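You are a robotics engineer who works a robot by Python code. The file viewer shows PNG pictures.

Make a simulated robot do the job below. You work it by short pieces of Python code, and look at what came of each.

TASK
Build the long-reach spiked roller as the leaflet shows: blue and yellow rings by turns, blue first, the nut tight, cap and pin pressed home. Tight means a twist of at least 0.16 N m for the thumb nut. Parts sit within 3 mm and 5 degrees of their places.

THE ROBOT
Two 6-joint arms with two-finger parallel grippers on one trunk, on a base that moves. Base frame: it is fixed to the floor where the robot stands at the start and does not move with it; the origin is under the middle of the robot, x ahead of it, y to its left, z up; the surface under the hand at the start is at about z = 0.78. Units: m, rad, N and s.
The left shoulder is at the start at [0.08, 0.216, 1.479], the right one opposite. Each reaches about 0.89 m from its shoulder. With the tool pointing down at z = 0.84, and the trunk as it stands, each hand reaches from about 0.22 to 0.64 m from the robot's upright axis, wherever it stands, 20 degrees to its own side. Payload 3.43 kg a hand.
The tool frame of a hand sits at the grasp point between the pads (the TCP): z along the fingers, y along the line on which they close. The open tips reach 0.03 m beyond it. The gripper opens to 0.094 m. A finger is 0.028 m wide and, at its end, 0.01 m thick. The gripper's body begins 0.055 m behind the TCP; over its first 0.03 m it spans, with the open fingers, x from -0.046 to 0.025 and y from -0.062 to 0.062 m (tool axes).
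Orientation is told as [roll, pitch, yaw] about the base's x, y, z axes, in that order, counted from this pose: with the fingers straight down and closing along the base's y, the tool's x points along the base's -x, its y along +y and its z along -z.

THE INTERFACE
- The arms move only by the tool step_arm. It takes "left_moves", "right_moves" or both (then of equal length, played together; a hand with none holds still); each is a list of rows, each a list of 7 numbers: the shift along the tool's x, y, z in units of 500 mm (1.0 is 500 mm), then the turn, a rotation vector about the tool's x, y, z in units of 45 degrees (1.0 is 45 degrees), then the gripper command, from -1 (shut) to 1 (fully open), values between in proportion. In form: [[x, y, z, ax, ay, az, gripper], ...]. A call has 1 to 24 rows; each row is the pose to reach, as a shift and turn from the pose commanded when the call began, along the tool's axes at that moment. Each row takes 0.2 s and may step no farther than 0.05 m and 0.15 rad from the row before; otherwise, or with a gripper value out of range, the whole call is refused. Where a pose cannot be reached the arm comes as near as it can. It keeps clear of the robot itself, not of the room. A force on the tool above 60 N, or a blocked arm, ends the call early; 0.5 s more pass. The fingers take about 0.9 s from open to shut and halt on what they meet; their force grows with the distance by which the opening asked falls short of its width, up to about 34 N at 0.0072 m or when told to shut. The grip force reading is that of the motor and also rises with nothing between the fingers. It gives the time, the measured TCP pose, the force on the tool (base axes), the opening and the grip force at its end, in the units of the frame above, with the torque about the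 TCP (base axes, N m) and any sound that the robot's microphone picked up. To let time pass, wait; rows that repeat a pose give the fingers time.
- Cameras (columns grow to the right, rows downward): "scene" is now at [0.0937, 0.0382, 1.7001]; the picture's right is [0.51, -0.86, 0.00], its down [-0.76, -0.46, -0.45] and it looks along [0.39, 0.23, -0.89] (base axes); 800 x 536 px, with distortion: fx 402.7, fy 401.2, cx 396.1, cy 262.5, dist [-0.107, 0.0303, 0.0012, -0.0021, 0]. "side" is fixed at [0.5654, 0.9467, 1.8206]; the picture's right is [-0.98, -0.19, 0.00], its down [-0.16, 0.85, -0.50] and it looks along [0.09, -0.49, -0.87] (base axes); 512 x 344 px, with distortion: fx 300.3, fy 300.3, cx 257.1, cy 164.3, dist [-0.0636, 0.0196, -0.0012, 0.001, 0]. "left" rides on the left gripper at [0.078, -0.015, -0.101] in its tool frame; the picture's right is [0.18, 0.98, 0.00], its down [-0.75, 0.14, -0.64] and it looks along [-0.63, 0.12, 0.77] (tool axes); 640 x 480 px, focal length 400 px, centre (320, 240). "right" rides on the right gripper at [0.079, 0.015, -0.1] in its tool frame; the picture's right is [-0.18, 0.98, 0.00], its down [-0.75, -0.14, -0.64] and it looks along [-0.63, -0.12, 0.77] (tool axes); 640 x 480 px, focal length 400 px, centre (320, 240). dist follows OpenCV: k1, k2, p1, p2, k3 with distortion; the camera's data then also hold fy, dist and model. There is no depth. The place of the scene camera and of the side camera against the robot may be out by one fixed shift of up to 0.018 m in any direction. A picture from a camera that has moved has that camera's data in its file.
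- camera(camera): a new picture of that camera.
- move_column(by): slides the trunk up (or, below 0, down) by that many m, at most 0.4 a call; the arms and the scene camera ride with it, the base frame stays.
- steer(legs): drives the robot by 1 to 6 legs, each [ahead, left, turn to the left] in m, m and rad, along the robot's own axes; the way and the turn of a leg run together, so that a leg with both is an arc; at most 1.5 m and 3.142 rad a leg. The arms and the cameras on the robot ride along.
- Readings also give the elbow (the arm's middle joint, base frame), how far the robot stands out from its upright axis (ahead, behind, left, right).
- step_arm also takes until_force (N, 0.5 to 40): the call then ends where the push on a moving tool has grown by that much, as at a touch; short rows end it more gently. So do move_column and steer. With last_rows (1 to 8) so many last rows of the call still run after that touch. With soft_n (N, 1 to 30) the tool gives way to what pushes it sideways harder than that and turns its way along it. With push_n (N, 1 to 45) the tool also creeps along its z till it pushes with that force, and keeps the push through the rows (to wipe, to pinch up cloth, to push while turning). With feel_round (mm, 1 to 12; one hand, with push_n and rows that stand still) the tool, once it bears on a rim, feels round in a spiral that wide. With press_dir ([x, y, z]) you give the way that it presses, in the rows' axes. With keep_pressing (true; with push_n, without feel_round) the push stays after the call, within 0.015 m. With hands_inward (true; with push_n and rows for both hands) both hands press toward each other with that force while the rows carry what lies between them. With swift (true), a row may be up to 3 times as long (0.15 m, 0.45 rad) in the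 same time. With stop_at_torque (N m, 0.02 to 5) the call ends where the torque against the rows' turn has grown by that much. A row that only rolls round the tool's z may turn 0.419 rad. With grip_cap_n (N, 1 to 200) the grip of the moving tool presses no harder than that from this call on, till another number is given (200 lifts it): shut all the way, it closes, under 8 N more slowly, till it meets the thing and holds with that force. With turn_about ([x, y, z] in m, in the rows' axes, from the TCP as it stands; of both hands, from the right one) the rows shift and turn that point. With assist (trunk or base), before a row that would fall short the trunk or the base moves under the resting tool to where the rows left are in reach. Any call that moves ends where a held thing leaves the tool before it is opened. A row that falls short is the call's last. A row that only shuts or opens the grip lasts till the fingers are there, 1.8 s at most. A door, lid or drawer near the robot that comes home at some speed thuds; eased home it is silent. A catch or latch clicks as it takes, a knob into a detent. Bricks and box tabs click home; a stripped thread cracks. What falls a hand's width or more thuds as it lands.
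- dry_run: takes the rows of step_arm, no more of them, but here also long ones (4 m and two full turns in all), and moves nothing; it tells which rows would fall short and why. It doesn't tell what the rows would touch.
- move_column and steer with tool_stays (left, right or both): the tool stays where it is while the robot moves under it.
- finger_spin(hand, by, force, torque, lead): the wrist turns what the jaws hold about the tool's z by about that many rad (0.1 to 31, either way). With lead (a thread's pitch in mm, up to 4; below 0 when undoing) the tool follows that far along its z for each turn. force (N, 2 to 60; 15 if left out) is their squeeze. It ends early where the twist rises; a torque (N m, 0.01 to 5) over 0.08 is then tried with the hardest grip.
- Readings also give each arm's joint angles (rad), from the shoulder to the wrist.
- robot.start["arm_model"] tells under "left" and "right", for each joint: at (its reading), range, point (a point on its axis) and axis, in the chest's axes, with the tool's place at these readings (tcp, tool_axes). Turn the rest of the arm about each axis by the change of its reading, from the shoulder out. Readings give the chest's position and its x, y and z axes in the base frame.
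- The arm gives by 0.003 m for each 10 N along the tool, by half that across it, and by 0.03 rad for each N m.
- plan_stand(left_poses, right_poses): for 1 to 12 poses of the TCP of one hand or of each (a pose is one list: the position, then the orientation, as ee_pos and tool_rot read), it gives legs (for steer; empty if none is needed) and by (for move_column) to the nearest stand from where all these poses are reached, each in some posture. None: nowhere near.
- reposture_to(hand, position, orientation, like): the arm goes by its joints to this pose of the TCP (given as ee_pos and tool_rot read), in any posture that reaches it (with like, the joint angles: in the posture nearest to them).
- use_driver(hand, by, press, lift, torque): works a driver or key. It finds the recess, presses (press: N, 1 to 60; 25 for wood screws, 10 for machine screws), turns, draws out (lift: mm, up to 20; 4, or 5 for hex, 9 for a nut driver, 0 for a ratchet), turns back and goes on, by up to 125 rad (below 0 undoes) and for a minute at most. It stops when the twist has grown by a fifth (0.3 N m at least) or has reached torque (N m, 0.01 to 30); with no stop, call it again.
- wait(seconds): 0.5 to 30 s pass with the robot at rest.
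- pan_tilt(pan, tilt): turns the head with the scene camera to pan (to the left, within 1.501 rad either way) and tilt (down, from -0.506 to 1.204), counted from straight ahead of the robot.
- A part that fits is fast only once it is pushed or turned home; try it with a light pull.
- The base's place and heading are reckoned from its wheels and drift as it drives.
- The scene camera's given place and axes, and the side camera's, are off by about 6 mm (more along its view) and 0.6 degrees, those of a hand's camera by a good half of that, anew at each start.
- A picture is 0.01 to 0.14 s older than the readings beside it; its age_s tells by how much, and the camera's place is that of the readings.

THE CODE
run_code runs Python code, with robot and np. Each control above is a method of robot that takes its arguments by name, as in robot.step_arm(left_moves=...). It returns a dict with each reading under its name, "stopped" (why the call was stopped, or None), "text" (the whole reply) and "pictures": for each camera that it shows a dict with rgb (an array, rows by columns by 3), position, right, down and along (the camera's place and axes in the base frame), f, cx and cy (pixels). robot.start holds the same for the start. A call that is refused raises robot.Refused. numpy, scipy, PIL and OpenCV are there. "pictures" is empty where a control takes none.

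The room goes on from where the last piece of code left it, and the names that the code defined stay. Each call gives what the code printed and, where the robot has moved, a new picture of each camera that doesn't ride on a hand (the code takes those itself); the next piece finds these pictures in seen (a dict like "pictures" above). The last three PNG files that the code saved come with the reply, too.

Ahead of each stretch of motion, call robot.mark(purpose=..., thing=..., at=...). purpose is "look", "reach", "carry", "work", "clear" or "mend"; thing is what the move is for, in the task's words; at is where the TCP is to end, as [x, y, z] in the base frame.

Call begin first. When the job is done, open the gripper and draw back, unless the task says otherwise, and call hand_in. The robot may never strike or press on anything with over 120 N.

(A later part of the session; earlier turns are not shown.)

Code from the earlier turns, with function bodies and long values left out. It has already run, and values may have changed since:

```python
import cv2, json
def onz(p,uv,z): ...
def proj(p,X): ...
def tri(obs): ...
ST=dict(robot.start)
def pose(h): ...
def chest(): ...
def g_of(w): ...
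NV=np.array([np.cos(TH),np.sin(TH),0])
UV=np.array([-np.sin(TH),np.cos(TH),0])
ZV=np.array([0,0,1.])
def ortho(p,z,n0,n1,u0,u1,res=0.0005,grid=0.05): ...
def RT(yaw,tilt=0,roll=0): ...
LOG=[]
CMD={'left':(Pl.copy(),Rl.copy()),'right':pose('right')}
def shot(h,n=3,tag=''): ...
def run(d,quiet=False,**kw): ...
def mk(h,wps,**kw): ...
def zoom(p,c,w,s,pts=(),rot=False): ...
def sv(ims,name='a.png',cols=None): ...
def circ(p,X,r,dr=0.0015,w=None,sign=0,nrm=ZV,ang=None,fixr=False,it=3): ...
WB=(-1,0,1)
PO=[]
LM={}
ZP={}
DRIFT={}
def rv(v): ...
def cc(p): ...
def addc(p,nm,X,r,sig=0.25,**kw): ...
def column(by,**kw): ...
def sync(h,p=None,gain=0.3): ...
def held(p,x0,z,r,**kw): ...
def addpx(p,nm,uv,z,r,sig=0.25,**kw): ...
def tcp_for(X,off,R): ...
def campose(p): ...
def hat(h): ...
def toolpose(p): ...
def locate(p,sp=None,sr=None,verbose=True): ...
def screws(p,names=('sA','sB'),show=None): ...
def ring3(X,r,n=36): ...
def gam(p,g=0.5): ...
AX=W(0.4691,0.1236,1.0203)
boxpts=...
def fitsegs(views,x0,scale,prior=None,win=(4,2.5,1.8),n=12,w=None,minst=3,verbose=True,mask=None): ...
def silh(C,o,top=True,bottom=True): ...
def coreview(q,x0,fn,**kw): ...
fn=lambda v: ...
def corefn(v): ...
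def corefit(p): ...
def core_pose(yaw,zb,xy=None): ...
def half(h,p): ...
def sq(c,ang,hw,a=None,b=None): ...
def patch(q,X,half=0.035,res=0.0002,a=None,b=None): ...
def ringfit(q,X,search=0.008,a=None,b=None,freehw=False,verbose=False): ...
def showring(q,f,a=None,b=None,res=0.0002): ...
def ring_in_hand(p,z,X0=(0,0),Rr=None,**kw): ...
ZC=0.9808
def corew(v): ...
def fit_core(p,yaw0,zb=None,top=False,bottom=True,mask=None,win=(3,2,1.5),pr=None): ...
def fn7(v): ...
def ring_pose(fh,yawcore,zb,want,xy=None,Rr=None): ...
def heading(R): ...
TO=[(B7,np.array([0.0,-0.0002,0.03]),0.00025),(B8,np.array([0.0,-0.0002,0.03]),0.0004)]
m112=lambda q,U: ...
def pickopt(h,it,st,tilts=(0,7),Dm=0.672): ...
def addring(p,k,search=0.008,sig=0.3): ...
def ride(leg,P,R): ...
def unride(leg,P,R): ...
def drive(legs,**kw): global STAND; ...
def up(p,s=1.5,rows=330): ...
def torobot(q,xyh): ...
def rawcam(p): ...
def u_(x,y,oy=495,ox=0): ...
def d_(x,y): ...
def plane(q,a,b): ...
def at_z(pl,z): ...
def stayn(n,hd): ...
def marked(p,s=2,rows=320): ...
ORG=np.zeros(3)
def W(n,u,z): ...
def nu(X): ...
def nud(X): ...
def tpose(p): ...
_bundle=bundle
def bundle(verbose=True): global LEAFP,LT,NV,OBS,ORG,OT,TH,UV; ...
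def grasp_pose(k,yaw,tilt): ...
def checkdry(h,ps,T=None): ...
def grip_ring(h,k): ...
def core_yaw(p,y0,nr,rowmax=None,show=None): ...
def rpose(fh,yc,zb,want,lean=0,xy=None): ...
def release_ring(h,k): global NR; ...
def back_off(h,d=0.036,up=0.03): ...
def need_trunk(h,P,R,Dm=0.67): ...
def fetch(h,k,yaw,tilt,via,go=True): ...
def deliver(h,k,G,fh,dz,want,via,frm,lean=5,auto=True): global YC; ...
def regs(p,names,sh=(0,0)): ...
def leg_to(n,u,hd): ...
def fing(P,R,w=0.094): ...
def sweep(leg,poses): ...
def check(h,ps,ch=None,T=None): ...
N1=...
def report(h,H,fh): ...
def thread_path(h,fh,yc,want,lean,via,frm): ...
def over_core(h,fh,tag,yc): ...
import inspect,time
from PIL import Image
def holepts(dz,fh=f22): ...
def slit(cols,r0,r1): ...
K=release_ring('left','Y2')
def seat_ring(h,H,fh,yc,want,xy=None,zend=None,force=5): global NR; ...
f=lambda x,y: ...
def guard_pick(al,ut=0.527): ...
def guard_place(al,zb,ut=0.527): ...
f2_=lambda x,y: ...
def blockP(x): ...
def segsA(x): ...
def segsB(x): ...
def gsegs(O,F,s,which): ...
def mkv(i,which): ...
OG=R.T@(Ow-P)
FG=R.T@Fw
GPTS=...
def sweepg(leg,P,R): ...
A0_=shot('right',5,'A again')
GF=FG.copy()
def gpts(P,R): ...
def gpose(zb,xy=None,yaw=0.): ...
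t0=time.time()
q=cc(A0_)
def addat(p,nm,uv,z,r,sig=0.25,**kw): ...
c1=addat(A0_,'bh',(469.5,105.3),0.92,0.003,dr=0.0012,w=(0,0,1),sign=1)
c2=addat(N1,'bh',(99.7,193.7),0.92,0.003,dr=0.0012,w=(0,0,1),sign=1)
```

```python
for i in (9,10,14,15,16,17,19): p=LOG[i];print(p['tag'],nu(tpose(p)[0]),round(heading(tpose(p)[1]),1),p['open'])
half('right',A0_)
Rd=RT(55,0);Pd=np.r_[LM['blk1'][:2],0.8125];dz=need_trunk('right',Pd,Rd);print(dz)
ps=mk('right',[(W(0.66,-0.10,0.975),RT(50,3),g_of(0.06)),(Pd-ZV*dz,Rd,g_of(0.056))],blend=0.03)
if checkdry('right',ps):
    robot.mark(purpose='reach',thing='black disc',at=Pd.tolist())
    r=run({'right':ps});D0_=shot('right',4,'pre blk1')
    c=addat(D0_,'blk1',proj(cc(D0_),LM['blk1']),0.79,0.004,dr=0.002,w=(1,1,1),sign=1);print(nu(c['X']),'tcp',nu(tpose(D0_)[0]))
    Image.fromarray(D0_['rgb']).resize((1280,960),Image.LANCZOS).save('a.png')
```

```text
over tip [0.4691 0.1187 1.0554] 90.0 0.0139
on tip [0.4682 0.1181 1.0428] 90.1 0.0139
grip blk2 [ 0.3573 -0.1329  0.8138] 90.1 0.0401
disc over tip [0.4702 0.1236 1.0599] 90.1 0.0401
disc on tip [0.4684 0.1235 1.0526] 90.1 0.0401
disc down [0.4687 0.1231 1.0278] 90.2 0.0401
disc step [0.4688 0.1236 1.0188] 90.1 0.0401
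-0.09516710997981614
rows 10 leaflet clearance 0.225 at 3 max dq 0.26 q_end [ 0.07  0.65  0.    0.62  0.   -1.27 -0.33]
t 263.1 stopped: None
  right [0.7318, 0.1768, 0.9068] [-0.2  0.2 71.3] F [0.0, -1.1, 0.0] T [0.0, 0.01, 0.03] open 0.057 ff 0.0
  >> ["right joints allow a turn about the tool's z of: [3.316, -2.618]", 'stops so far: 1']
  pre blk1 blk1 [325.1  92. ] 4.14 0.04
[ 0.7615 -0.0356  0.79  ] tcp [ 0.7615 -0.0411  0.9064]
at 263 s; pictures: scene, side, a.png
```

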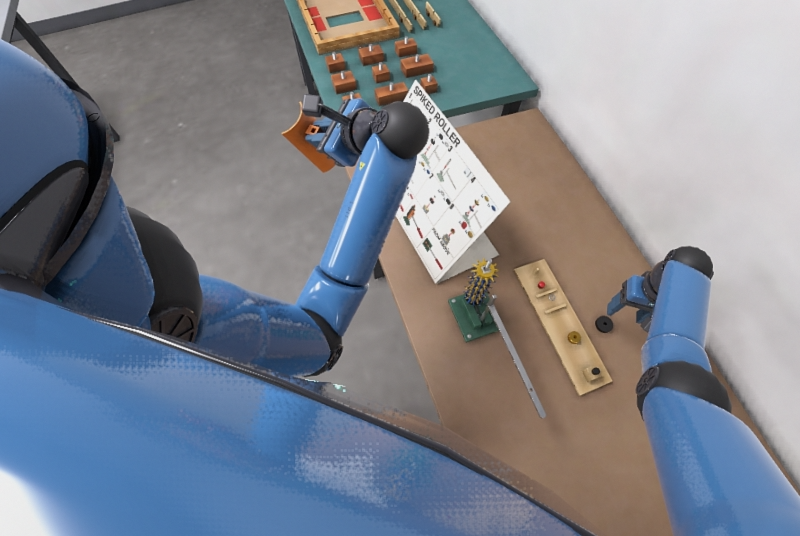

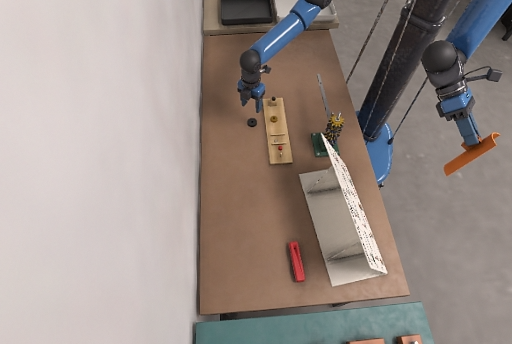

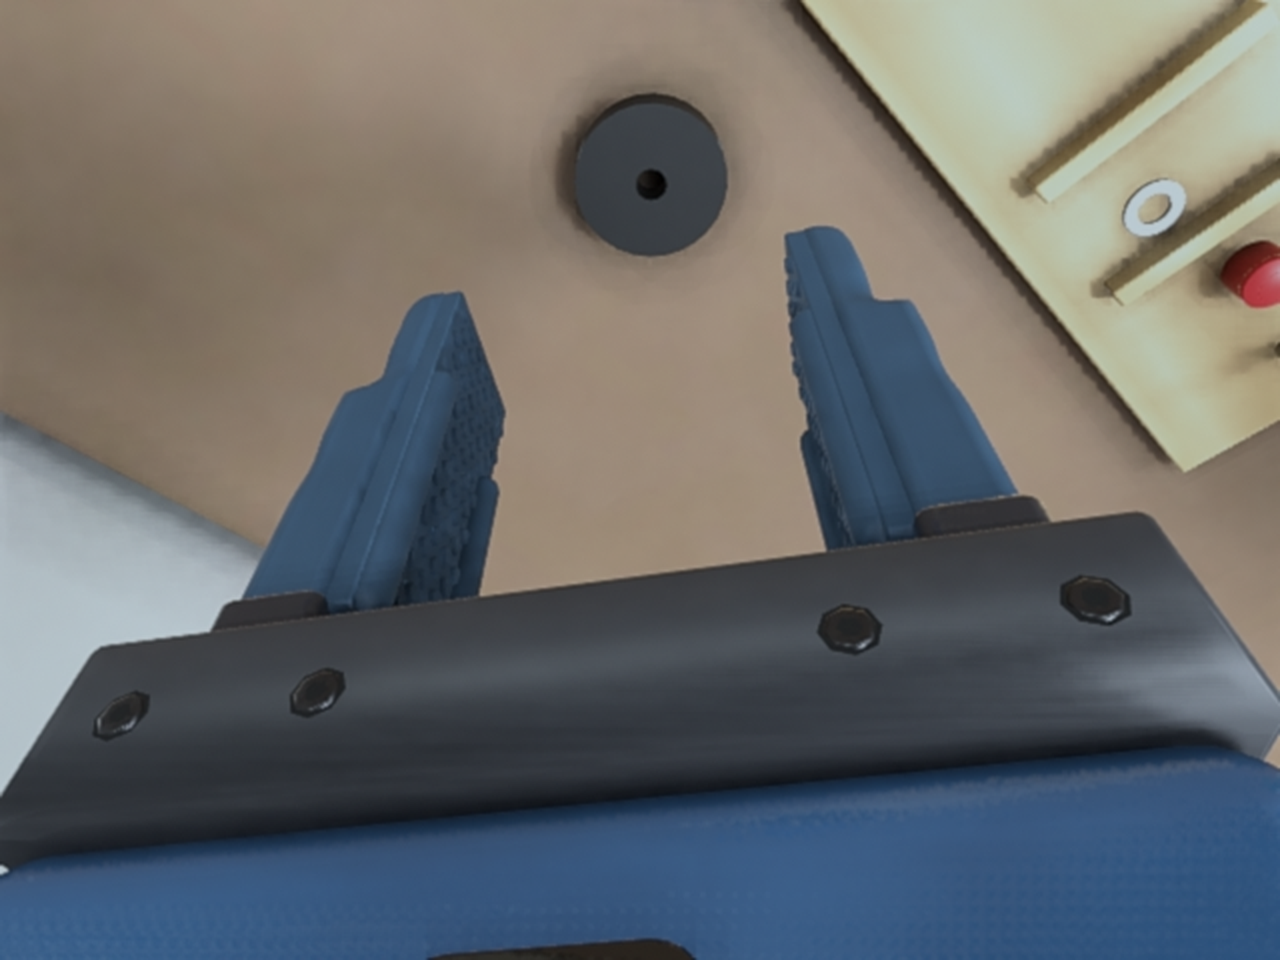

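```python
print('cmd',nu(CMD['right'][0]),'reading',nu(pose('right')[0]))
sync('right',D0_,gain=0.5)
regs(D0_,('w1',))
Pd=np.r_[c['X'][:2],0.8125];P1=np.r_[Pd[:2],CMD['right'][0][2]]
r=run({'right':[(P1,Rd,g_of(0.056))]},quiet=True)
r=column(float(0.8128-pose('right')[0][2]))
print(nu(pose('right')[0]),ST['right_wrist_force'])
if not r['stopped']:
    r=run({'right':[(*CMD['right'],-1.)]},grip_cap_n=22)
    GD=shot('right',5,'grip blk1');P,R=tpose(GD);X=R.T@(np.r_[Pd[:2],0.790]-P)
    hd_=held(GD,X,X[2],0.0041,dr=0.002,w=(1,1,1),sign=1);ho=held(GD,hd_['X'],X[2],0.021,dr=0.0015,ang=None)
    print('tcp',nu(P),'expected',X,'hole',hd_['X'],hd_['r'],hd_['res'],'outer',ho['X'],ho['r'],ho['res'],'tilt',np.degrees(nud(R[:,2])[:2]))
    sv([zoom(GD,(320,185),90,5,list(hd_['E'])+list(ho['E']))])
```

```text
cmd [ 0.7623 -0.0349  0.9077] reading [ 0.762  -0.0414  0.9068]
  w1 [8.16 0.12] [ 1.3 -1.6]
column None [0.1793, -0.2002, 1.4092] [-0.742, 0.098]
[ 0.7608 -0.0356  0.8116] [0.0, 0.5, -0.7]
t 266.7 stopped: None
  right [0.7286, 0.1823, 0.8112] [-0.2  0.1 71.8] F [0.4, 0.0, -0.5] T [0.01, 0.01, 0.02] open 0.0398 ff 19.5
  >> ["right joints allow a turn about the tool's z of: [3.316, -2.618]", 'stops so far: 1']
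tcp [ 0.761  -0.035   0.8116] expected [ 0.0003 -0.0008  0.0216] hole [-0.0001 -0.      0.0216] 0.0042078724456559675 0.014436188888011448 outer [-0.      0.      0.0216] 0.020766490563659423 0.046438232696456826 tilt [ 0.0898 -0.0968]
at 267 s; pictures: scene, side, a.png
```

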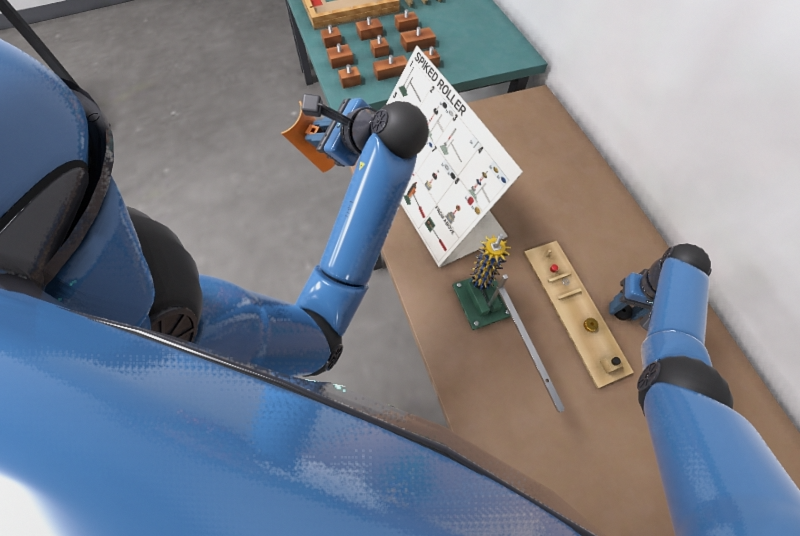

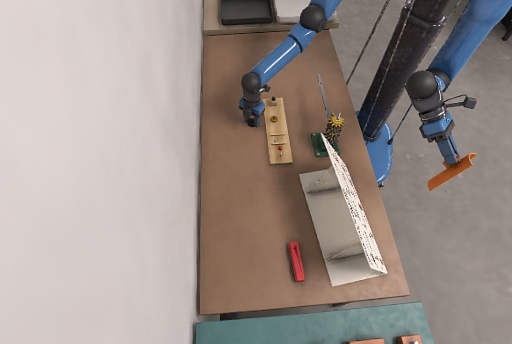

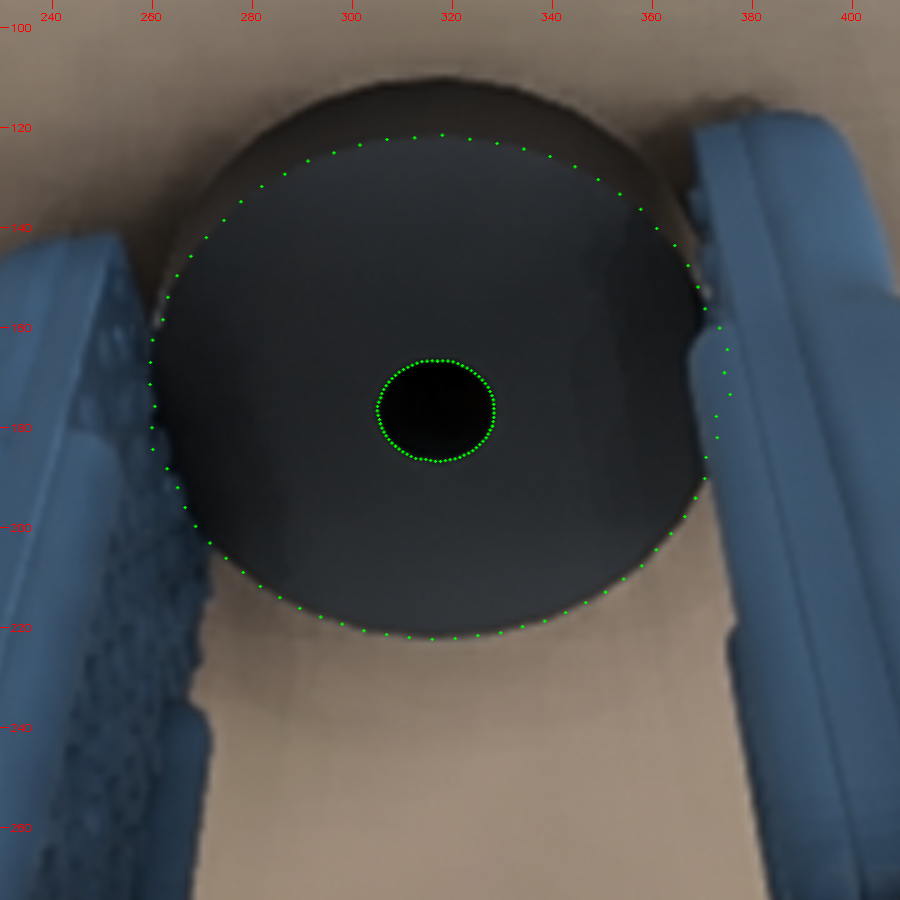

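```python
p=LOG[14]
for z in (0.0238,):
    a=held(p,(0,0),z,0.0041,dr=0.003,w=(1,1,1),sign=1);b=held(p,a['X'],z,0.021,dr=0.0015);print('first disc',a['X'],a['r'],b['r'])
print([(p['tag'],x,s) for p,x,s in TO])
zd=0.0228;hd_=held(GD,hd_['X'],zd,0.0042,dr=0.002,w=(1,1,1),sign=1);print(hd_['X'],held(GD,hd_['X'],zd,0.021,dr=0.0015)['r'])
XD=hd_['X']+[0,0,0.010]   # middle of the underside
half('right',GD)
robot.mark(purpose='carry',thing='black disc',at=np.r_[AX[:2],1.014].tolist())
column(float(ST['trunk travel left (down, up)'][1]-0.003))
Ra=RT(75,0);Ph=tcp_for(AX+ZV*0.004,XD,Ra)
ps=mk('right',[(W(0.62,0.05,1.03),RT(68,2),None),(Ph+ZV*0.008+NV*0.04,Ra,None),(Ph+ZV*0.003,Ra,None),(Ph,Ra,None)],blend=0.02)
if checkdry('right',ps):
    r=run({'right':ps});HD=shot('right',5,'disc2 over tip');q=cc(HD)
    print({k:proj(q,LM[k]).round().tolist() for k in('post','sA','sB','sC','sD','w1','tip')})
    Image.fromarray(HD['rgb']).resize((1280,960),Image.LANCZOS).save('a.png')
```

```text
first disc [-0.0001 -0.0002  0.0238] 0.004211904858149681 0.021097921585452973
[('disc step', array([ 0.    , -0.0002,  0.03  ]), 0.00025), ('released blk2', array([ 0.    , -0.0002,  0.03  ]), 0.0004)]
[-0.0007 -0.0002  0.0228] 0.020958025069420006
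column None [0.1799, -0.2002, 1.5056] [-0.837, 0.003]
rows 11 leaflet clearance 0.091 at 10 max dq 0.2 q_end [-0.58  0.44  0.    1.47 -0.   -1.91 -0.03]
t 271.1 stopped: None
  right [0.4041, 0.2495, 1.0589] [-0.1 -0.3 91.6] F [-0.2, -0.5, -0.5] T [0.03, 0.02, 0.0] open 0.0398 ff 20.1
  >> ["right joints allow a turn about the tool's z of: [2.967, -2.967]", 'stops so far: 1']
{'post': [265.0, -13.0], 'sA': [290.0, 62.0], 'sB': [370.0, 19.0], 'sC': [227.0, -57.0], 'sD': [318.0, -119.0], 'w1': [92.0, 68.0], 'tip': [317.0, 155.0]}
at 271 s; pictures: scene, side, a.png
```

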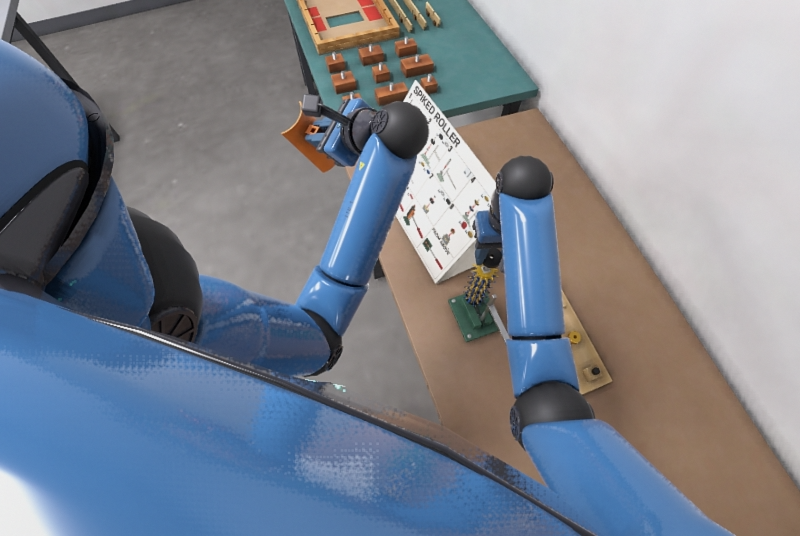

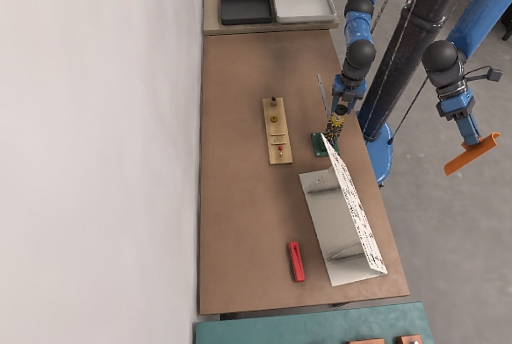

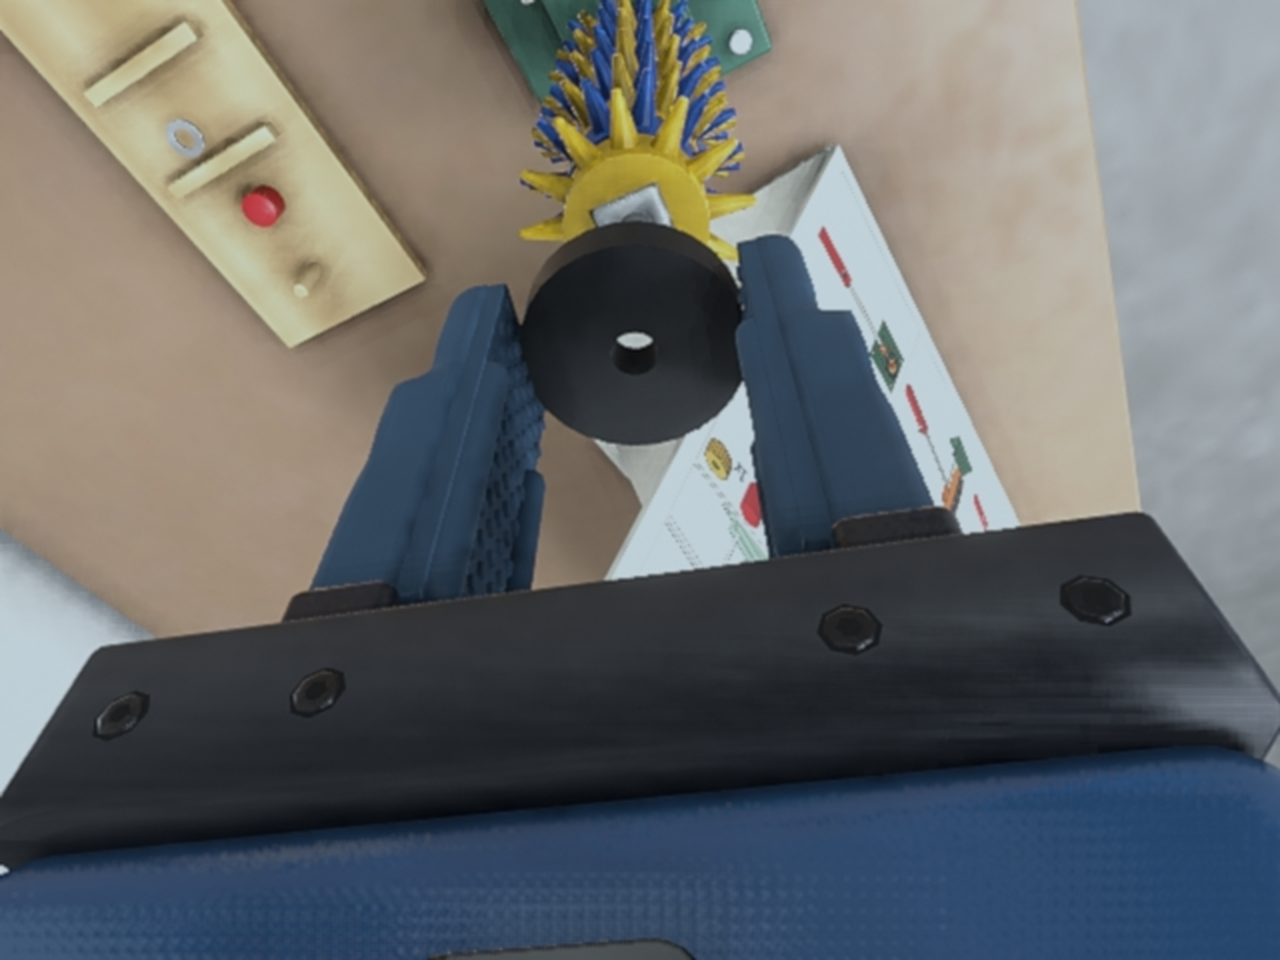

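```python
regs(HD,('w1',));addat(HD,'sB',(370,20),0.7915,0.0047,0.3,dr=0.002,w=(1,0,0),sign=-1)
bundle(['tip','blk1','w1'])
q=cc(HD);P,R=tpose(HD)
hd2=held(HD,hd_['X'],zd,0.0042,dr=0.001,w=(1,1,1),ang=np.r_[-60:60:5]+180);ho2=held(HD,hd_['X'],zd,0.021,dr=0.001);print('in hand',ho2['X'],ho2['r'])
print('underside - tip',(nud(P+R@XD-AX)*1e3).round(2),'tilt',np.degrees(nud(R[:,2])[:2]))
cr=circ(q,np.r_[AX[:2],0.9798],0.0173,dr=0.002,ang=heading(R)+16+180+np.r_[-85:85:4]);print('ring',(nud(cr['X']-AX)*1e3).round(2),cr['r'],cr['res'])
qK=cc(K);cr0=circ(qK,np.r_[AX[:2],0.9798],0.0173,dr=0.002);print('ring before',(nud(cr0['X']-AX)*1e3).round(2),cr0['r'],cr0['res'])
pts=[proj(q,x) for x in boxpts(W(0.4689,0.1236,0),-1.8,0.008,ZC,ZC)[:4]]
sv([zoom(HD,(318,100),50,9,list(cr['E'])+pts),zoom(K,(312,190),70,6,cr0['E'])])
```

```text
w1 [8.15 0.04] [0.6 1. ]
  disc2 over tip sB [370.   20.6] 4.53 0.06
left d mm,mrad [ 1.8  2.6 -0.9 -0.5  0.8 -2.2] sd [0.3 0.2 0.4 1.  1.2 1.3]
right d mm,mrad [-4.4  0.3 -3.5 -3.3 -4.8 -7. ] sd [0.2 0.2 0.4 0.7 1.  1.2]
drift [-13.1  10.2   4.1 -13.4   7.6   7.2  -7.4   5.1   2.3 -10.9   4.8   2.5  -7.5   4.3   8.4] rms pts 2.06 fing 1.99 pose 2.17 lines [ 1.1  1.7 -0.1] tool [[1.9, -0.1], [1.8, 0.4]]
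  outlier stop1 w1 [ 3.  -0.3]
  outlier start nut [-0.  4.]
  outlier stop1 nut [-4.  1.]
  outlier start blk1 [4.2 2.5]
  outlier stop1 blk1 [-0.2  7.5]
  outlier stop1 sA [ 5.1 -9.6]
  outlier start Y5 [ 2.7 -4. ]
  outlier stop3 Y5 [-1.9 -3.1]
  outlier stop3 B2 [-2.6 -1.5]
  outlier stop3 Y4 [4.3 2. ]
  outlier stop3 Y3 [4.  1.9]
  outlier stop3 Y2 [3.1 2.6]
  outlier M2 nut [ 2.9 -1.6]
  outlier M2 sA [-1.3  2.7]
  outlier pre Y3 B4 [ 7.8 -0.7]
  outlier Y2 over core tip [ 0.1 -2.6]
  outlier A again nut [-5.5  0.4]
  outlier A again blk1 [-10.   -0.9]
  outlier A again sD [-0.7  5. ]
  outlier A again bh [ 2.9 -0.9]
  outlier L beside tip bh [4.8 2.2]
  outlier pre blk1 blk1 [  1.4 -12.1]
  outlier pre blk1 w1 [-0.9  4.9]
  outlier disc2 over tip w1 [-1.2 -9.4]
  outlier disc2 over tip sB [1.5 7.6]
{'blk1': [0.7624, -0.0339, 0.7898], 'w1': [0.6688, 0.0724, 0.7882], 'tip': [0.4683, 0.1238, 1.0208]}
in hand [-0.0009  0.0005  0.0228] 0.02086180351746946
underside - tip [ 0.53 -1.15  5.18] tilt [0.2423 0.3284]
ring [ -0.25   0.18 -41.04] 0.01810745381345517 0.12197571725012962
ring before [ -0.77   1.49 -41.04] 0.017519283473699767 0.09772667846728532
at 271 s; pictures: a.png
```

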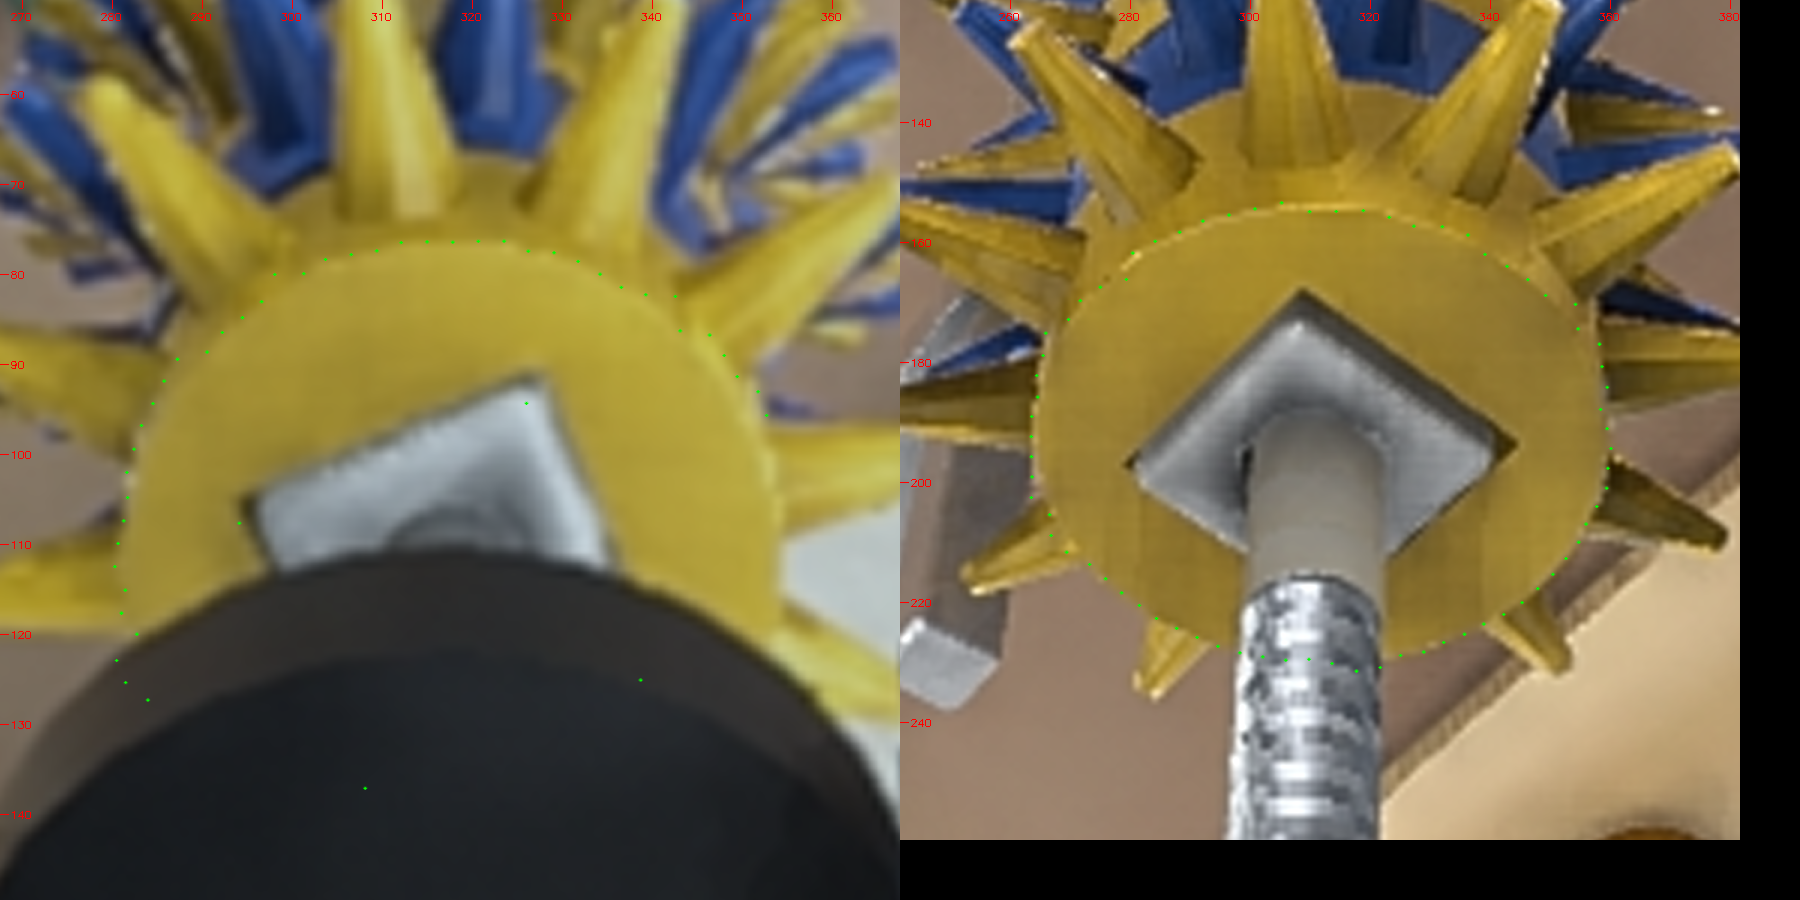

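```python
src=inspect.getsource(_bundle).replace('def bundle(','def _bundle(').replace('max_nfev=6','max_nfev=25').replace('max_nfev=12','max_nfev=20');exec(src)
t0=time.time();bundle(['tip','blk1','w1','bh','post']);print(time.time()-t0)
q=cc(HD);P,R=tpose(HD)
ho2=held(HD,hd_['X'],zd,0.021,dr=0.001);print('in hand',ho2['X'],ho2['r'],'was',held(GD,hd_['X'],zd,0.021,dr=0.001)['X'])
print('underside - tip',(nud(P+R@XD-AX)*1e3).round(2),'tilt',np.degrees(nud(R[:,2])[:2]),'fit-raw',(nud(P-toolpose(HD)[0])*1e3).round(2))
pts=[proj(q,x) for x in boxpts(W(0.4689,0.1236,0),-1.8,0.008,ZC,ZC)[:4]]+[proj(q,np.r_[AX[:2],ZC]+0.004*(np.cos(t)*NV+np.sin(t)*UV)) for t in np.linspace(0,6.28,20)]
locate(K,verbose=False) if False else None
sv([zoom(HD,(318,100),35,12,pts)])
```

```text
left d mm,mrad [ 1.3  2.  -0.1 -1.3  0.6 -3.5] sd [0.3 0.2 0.3 0.9 1.1 1. ]
right d mm,mrad [-3.7 -0.  -3.2 -3.9 -8.9 -2.2] sd [0.2 0.2 0.3 0.6 0.7 0.9]
drift [-21.2   9.9  36.3 -15.6   7.2  23.9 -15.7   6.5  22.7 -12.9   4.6  15.4  -8.1   4.1  19.6] rms pts 0.34 fing 1.06 pose 0.52 lines [ 0.6  0.9 -0.2] tool [[-0.2, -0.1], [0.2, 0.7]]
{'blk1': [0.7622, -0.0351, 0.7902], 'w1': [0.6691, 0.0714, 0.7889], 'tip': [0.4691, 0.1235, 1.0208], 'post': [0.4696, 0.0718, 0.9547], 'bh': [0.4719, -0.1205, 0.9122]}
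4.716197967529297
in hand [-0.0008 -0.0002  0.0228] 0.020894872843872342 was [-0.0007 -0.0001  0.0228]
underside - tip [0.11 0.2  4.95] tilt [0.1912 0.3263] fit-raw [-0.21 -0.41  0.01]
at 271 s; pictures: a.png
```

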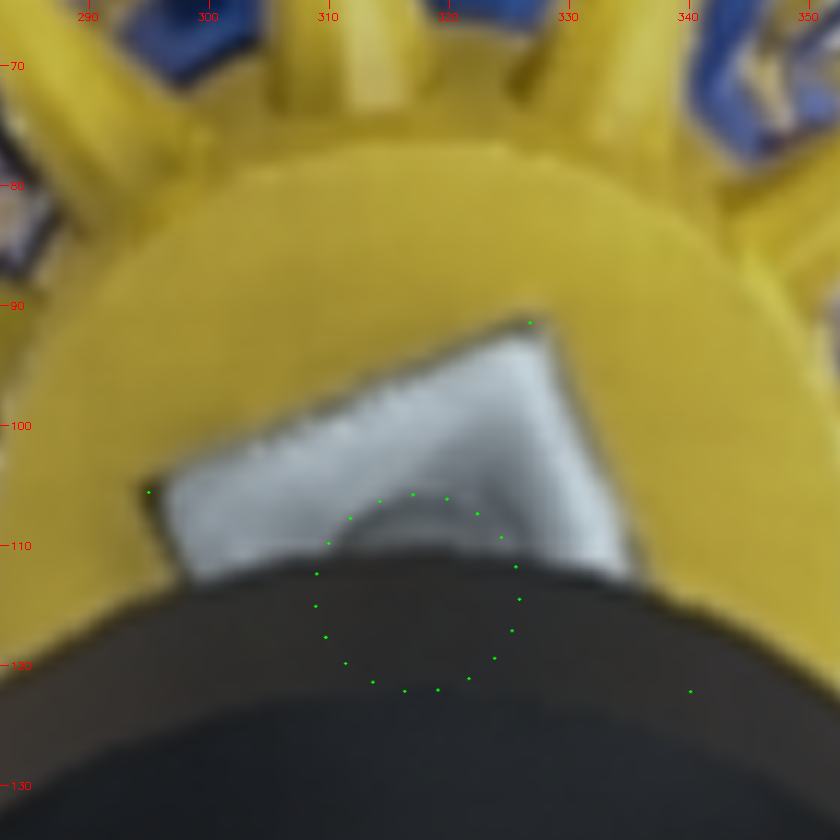

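```python
sync('right',HD,gain=0.5)
xy=AX-0.0003*NV+0.0001*UV
def dpose(z,xy,X=XD,R=Ra): return tcp_for(np.r_[xy[:2],z],X,R),R
zs=[1.0235,1.0215,1.0195,1.017,1.012,1.007,1.002,0.9975]
r=run({'right':[(*dpose(z,xy),-1.) for z in zs]},until_force=6)
HD2=shot('right',5,'disc2 on thread');q=cc(HD2);P,R=tpose(HD2)
def tipfit(H):
    ct=circ(cc(H),LM['tip'],0.0029,dr=0.0012,ang=heading(tpose(H)[1])+16+np.r_[-90:90:5],fixr=True);return circ(cc(H),ct['X'],0.0029,dr=0.0005,fixr=True)
ct=tipfit(HD2);ho2=held(HD2,hd_['X'],zd,0.021,dr=0.001)
print('tip seen',(nud(ct['X']-AX)*1e3).round(2),ct['res'],'in hand',ho2['X'],'underside - tip seen',(nud(P+R@XD-ct['X'])*1e3).round(2),'tilt',np.degrees(nud(R[:,2])[:2]))
sv([zoom(HD2,(318,180),70,7,list(ct['E'])+list(ho2['E']))])
```

```text
t 273.0 stopped: None
  right [0.4026, 0.2487, 1.0299] [-0.1  0.2 92. ] F [0.1, 0.3, -0.4] T [-0.01, 0.0, 0.06] open 0.0398 ff 19.6
  >> ["right joints allow a turn about the tool's z of: [2.967, -2.967]", 'stops so far: 1']
tip seen [-0.32 -0.    0.  ] 0.1045336787079697 in hand [-0.0008 -0.      0.0228] underside - tip seen [ -0.51  -0.29 -23.08] tilt [-0.0199 -0.0874]
at 273 s; pictures: scene, side, a.png
```

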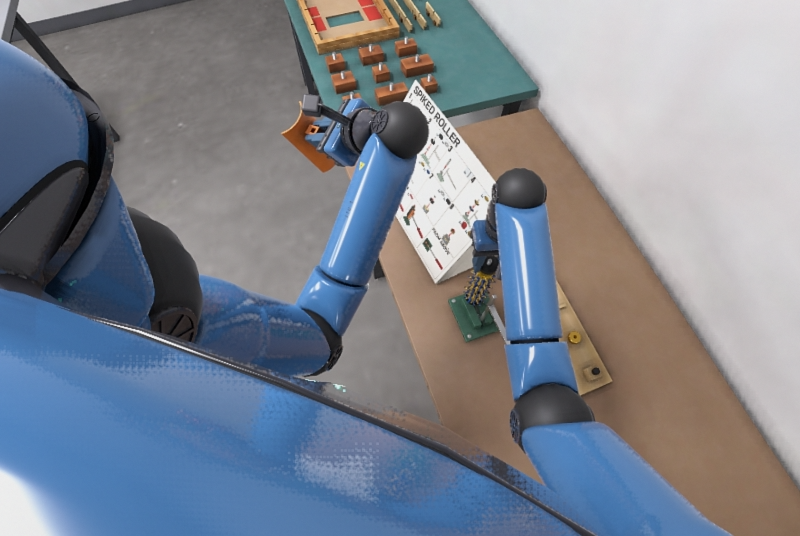

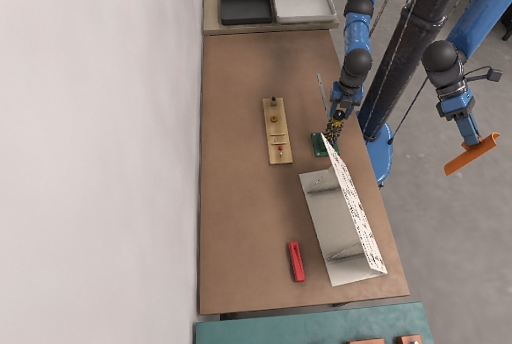

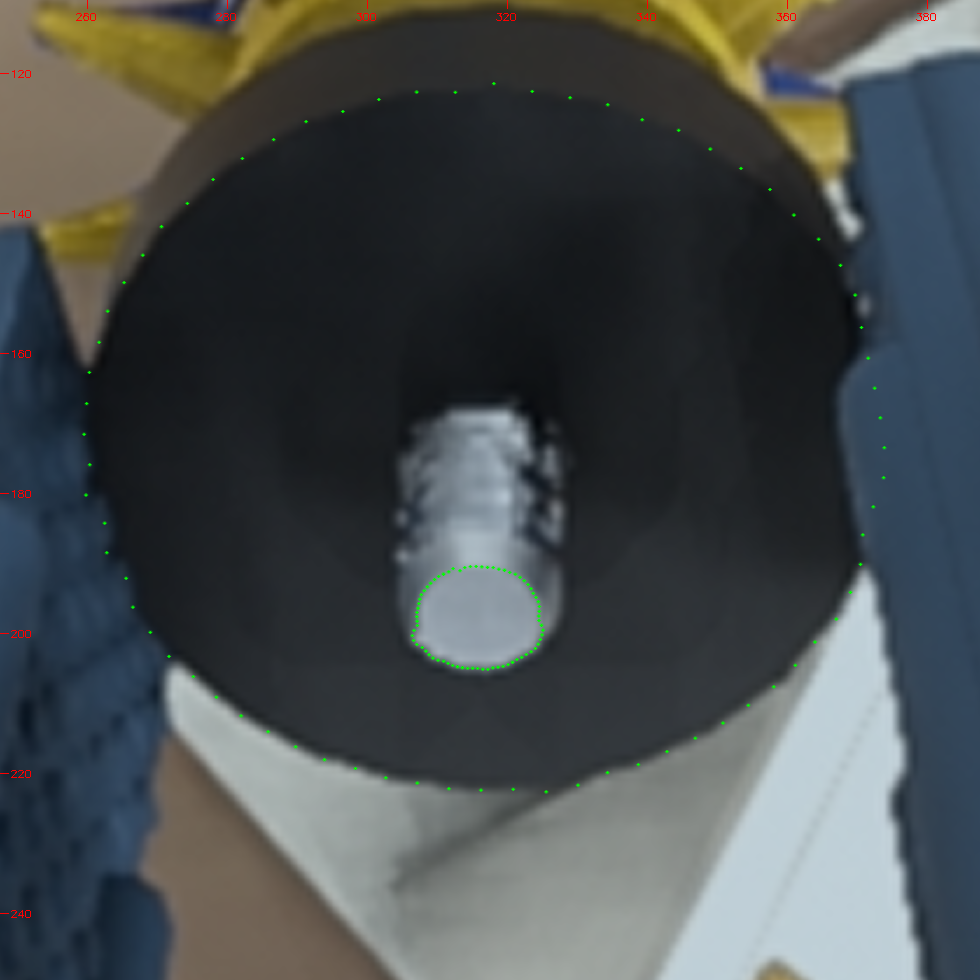

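```python
PO.append((HD2,'tip',ct['uv'],0.2))
P0,R0=CMD['right'];d=0.0005*NV+0.00025*UV;z0=(P+R@XD)[2]
zs=[0.9965,0.995,0.9935,0.9915,0.988,0.984,0.9822,0.9812]
r=run({'right':[(P0+d+ZV*(z-z0),R0,-1.) for z in zs]},until_force=7)
HD3=shot('right',5,'disc2 down');P,R=tpose(HD3);ct=tipfit(HD3);ho2=held(HD3,hd_['X'],zd,0.021,dr=0.001)
print('tip seen',(nud(ct['X']-AX)*1e3).round(2),ct['res'],'in hand',ho2['X'],'underside - tip seen',(nud(P+R@XD-ct['X'])*1e3).round(2),'tilt',np.degrees(nud(R[:,2])[:2]))
sv([zoom(HD3,(318,180),70,7,list(ct['E'])+list(ho2['E']))])
```

```text
t 274.9 stopped: None
  right [0.4036, 0.25, 1.0148] [-0.1  0.2 92. ] F [-0.2, 1.2, -0.3] T [-0.02, 0.0, -0.01] open 0.0398 ff 19.3
  >> ["right joints allow a turn about the tool's z of: [2.967, -2.967]", 'stops so far: 1']
tip seen [0.19 0.64 0.  ] 0.0827005242717272 in hand [-0.0008 -0.0001  0.0228] underside - tip seen [  0.25   0.35 -39.22] tilt [ 0.0123 -0.1026]
at 275 s; pictures: scene, side, a.png
```

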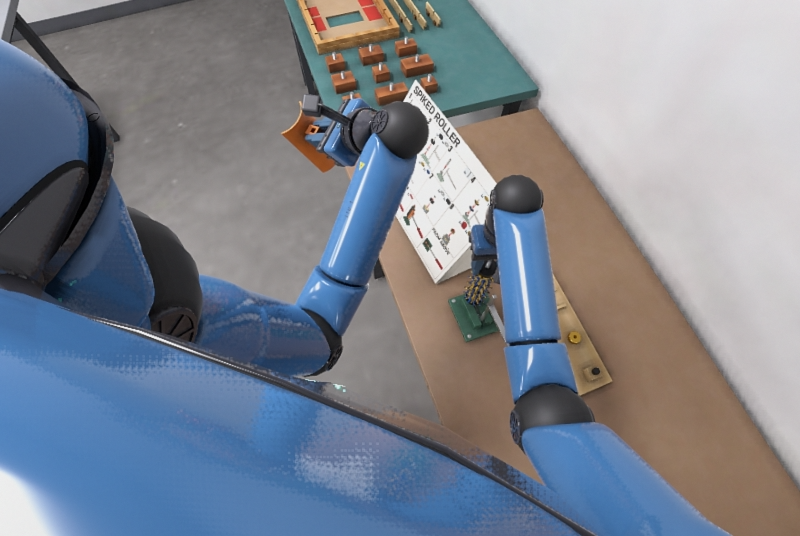

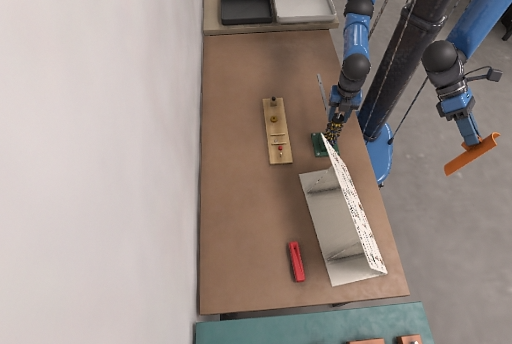

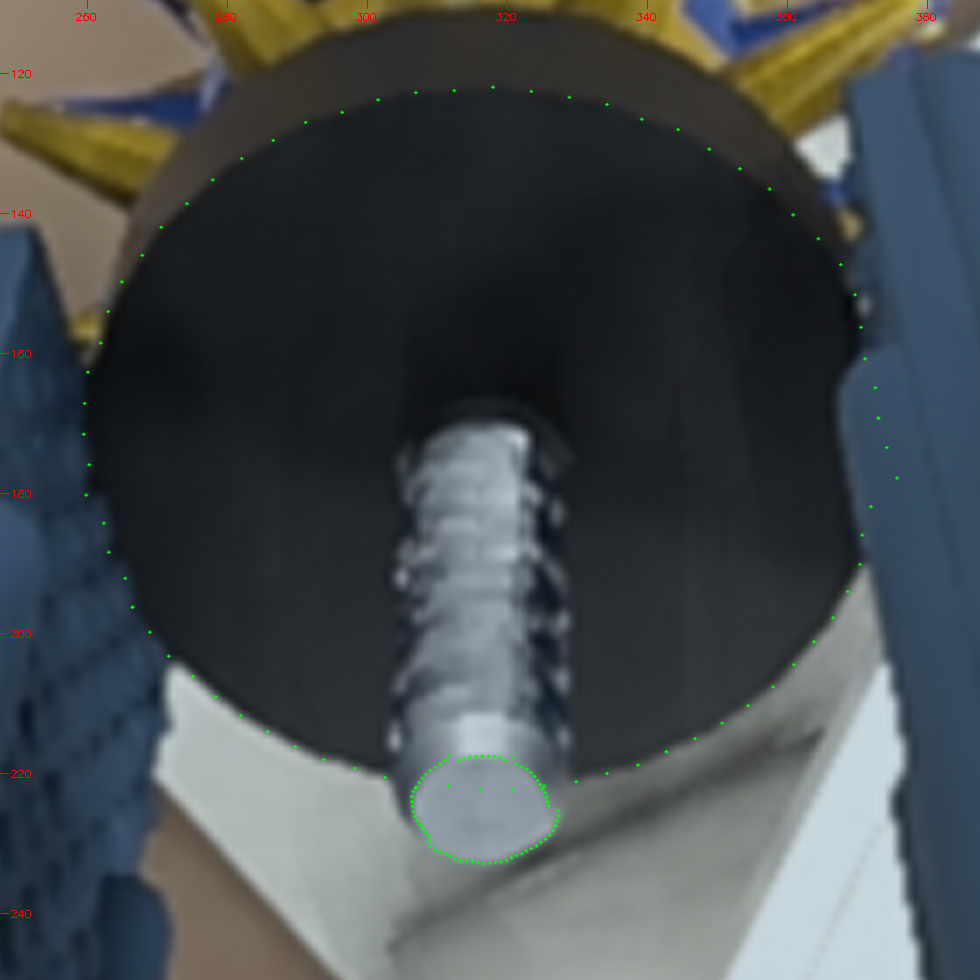

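```python
PO.append((HD3,'tip',ct['uv'],0.2))
robot.mark(purpose='clear',thing='black disc',at=CMD['right'][0].tolist())
r=run({'right':[(*CMD['right'],g_of(0.052))]},quiet=True);print([l for l in r['text'].split('\n') if 'heard' in l])
KD=shot('right',4,'disc2 released');ct=tipfit(KD);cd=circ(cc(KD),np.r_[ct['X'][:2],0.9908],0.021,dr=0.0015);print('disc top circle - tip',(nud(cd['X']-ct['X'])*1e3).round(2),cd['r'])
half('right',KD)
Rw=RT(90,0);Pw=W(0.6691,0.064,0.8235);dz=need_trunk('right',Pw,Rw,0.667);print(dz)
P0,R0=CMD['right']
ps=mk('right',[(P0+ZV*0.052,R0,None),(W(0.54,0.11,1.06),RT(80,1),g_of(0.04)),(W(0.65,0.07,0.97),Rw,g_of(0.027)),(Pw-ZV*dz,Rw,None)],blend=0.015)
print([nu(p[0]).round(3).tolist() for p in ps[:5]])
if checkdry('right',ps):
    robot.mark(purpose='reach',thing='washer',at=Pw.tolist())
    r=run({'right':ps});W0=shot('right',4,'pre w1')
    cw=addat(W0,'w1',proj(cc(W0),LM['w1']),0.7889,0.008,dr=0.002,w=WB,sign=-1);print(nu(cw['X']),'tcp',nu(tpose(W0)[0]))
    sv([cv2.resize(W0['rgb'],None,fx=1.6,fy=1.6,interpolation=cv2.INTER_CUBIC),zoom(KD,(318,180),75,5,cd['E'])])
```

```text
[]
disc top circle - tip [  0.34   0.65 -30.04] 0.0209995126335219
-0.08896633720746805
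[[0.469, 0.124, 1.037], [0.479, 0.122, 1.064], [0.515, 0.115, 1.062], [0.549, 0.107, 1.053], [0.577, 0.097, 1.03]]
rows 10 leaflet clearance 0.07 at 0 max dq 0.17 q_end [-0.18  0.64  0.    0.66  0.   -1.3  -0.69]
t 278.3 stopped: None
  right [0.6126, 0.2482, 0.9122] [  0.1   0.  106.6] F [0.8, -0.3, -0.6] T [0.01, 0.0, 0.01] open 0.0266 ff 0.0
  >> ["right joints allow a turn about the tool's z of: [3.665, -2.269]", 'stops so far: 1']
  pre w1 w1 [320.   97.4] 8.09 0.04
[0.6694 0.0718 0.7889] tcp [0.6693 0.0621 0.9121]
at 278 s; pictures: scene, side
```

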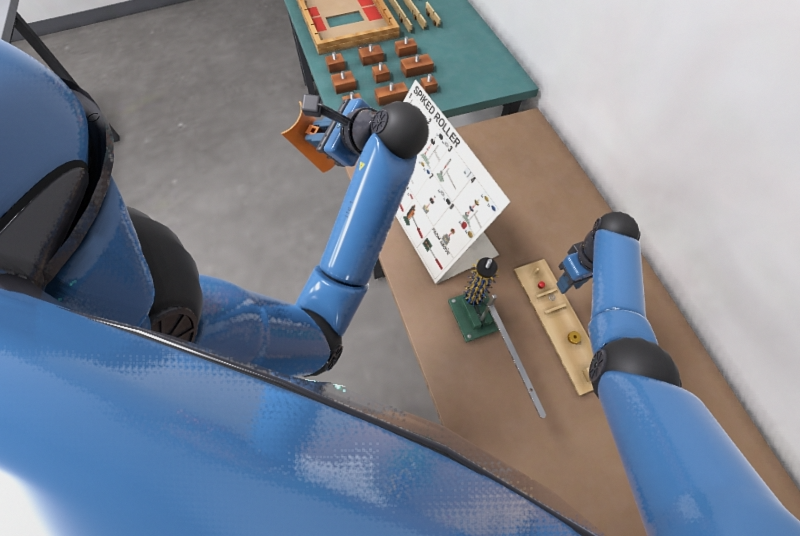

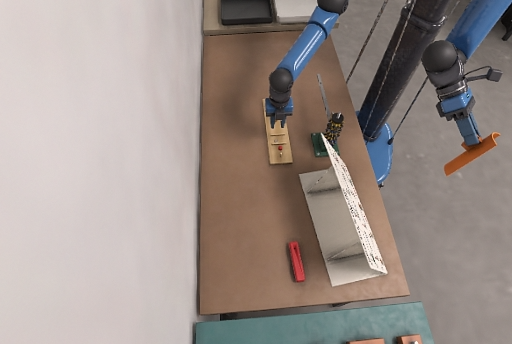

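```python
q=cc(W0)
pts=[proj(q,W(0.6694+a,0.0646+b,0.80)) for a in(-0.0235,-0.0135,0.0135,0.0235) for b in(-0.014,0.014)]
sv([zoom(W0,(320,110),110,5,pts)],'a.png')
sv([ortho(q,0.80,0.60,0.72,0.02,0.16,res=0.00015,grid=0.01)],'b.png')
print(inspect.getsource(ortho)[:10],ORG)
```

```text
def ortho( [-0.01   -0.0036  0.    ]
at 278 s; pictures: a.png, b.png
```

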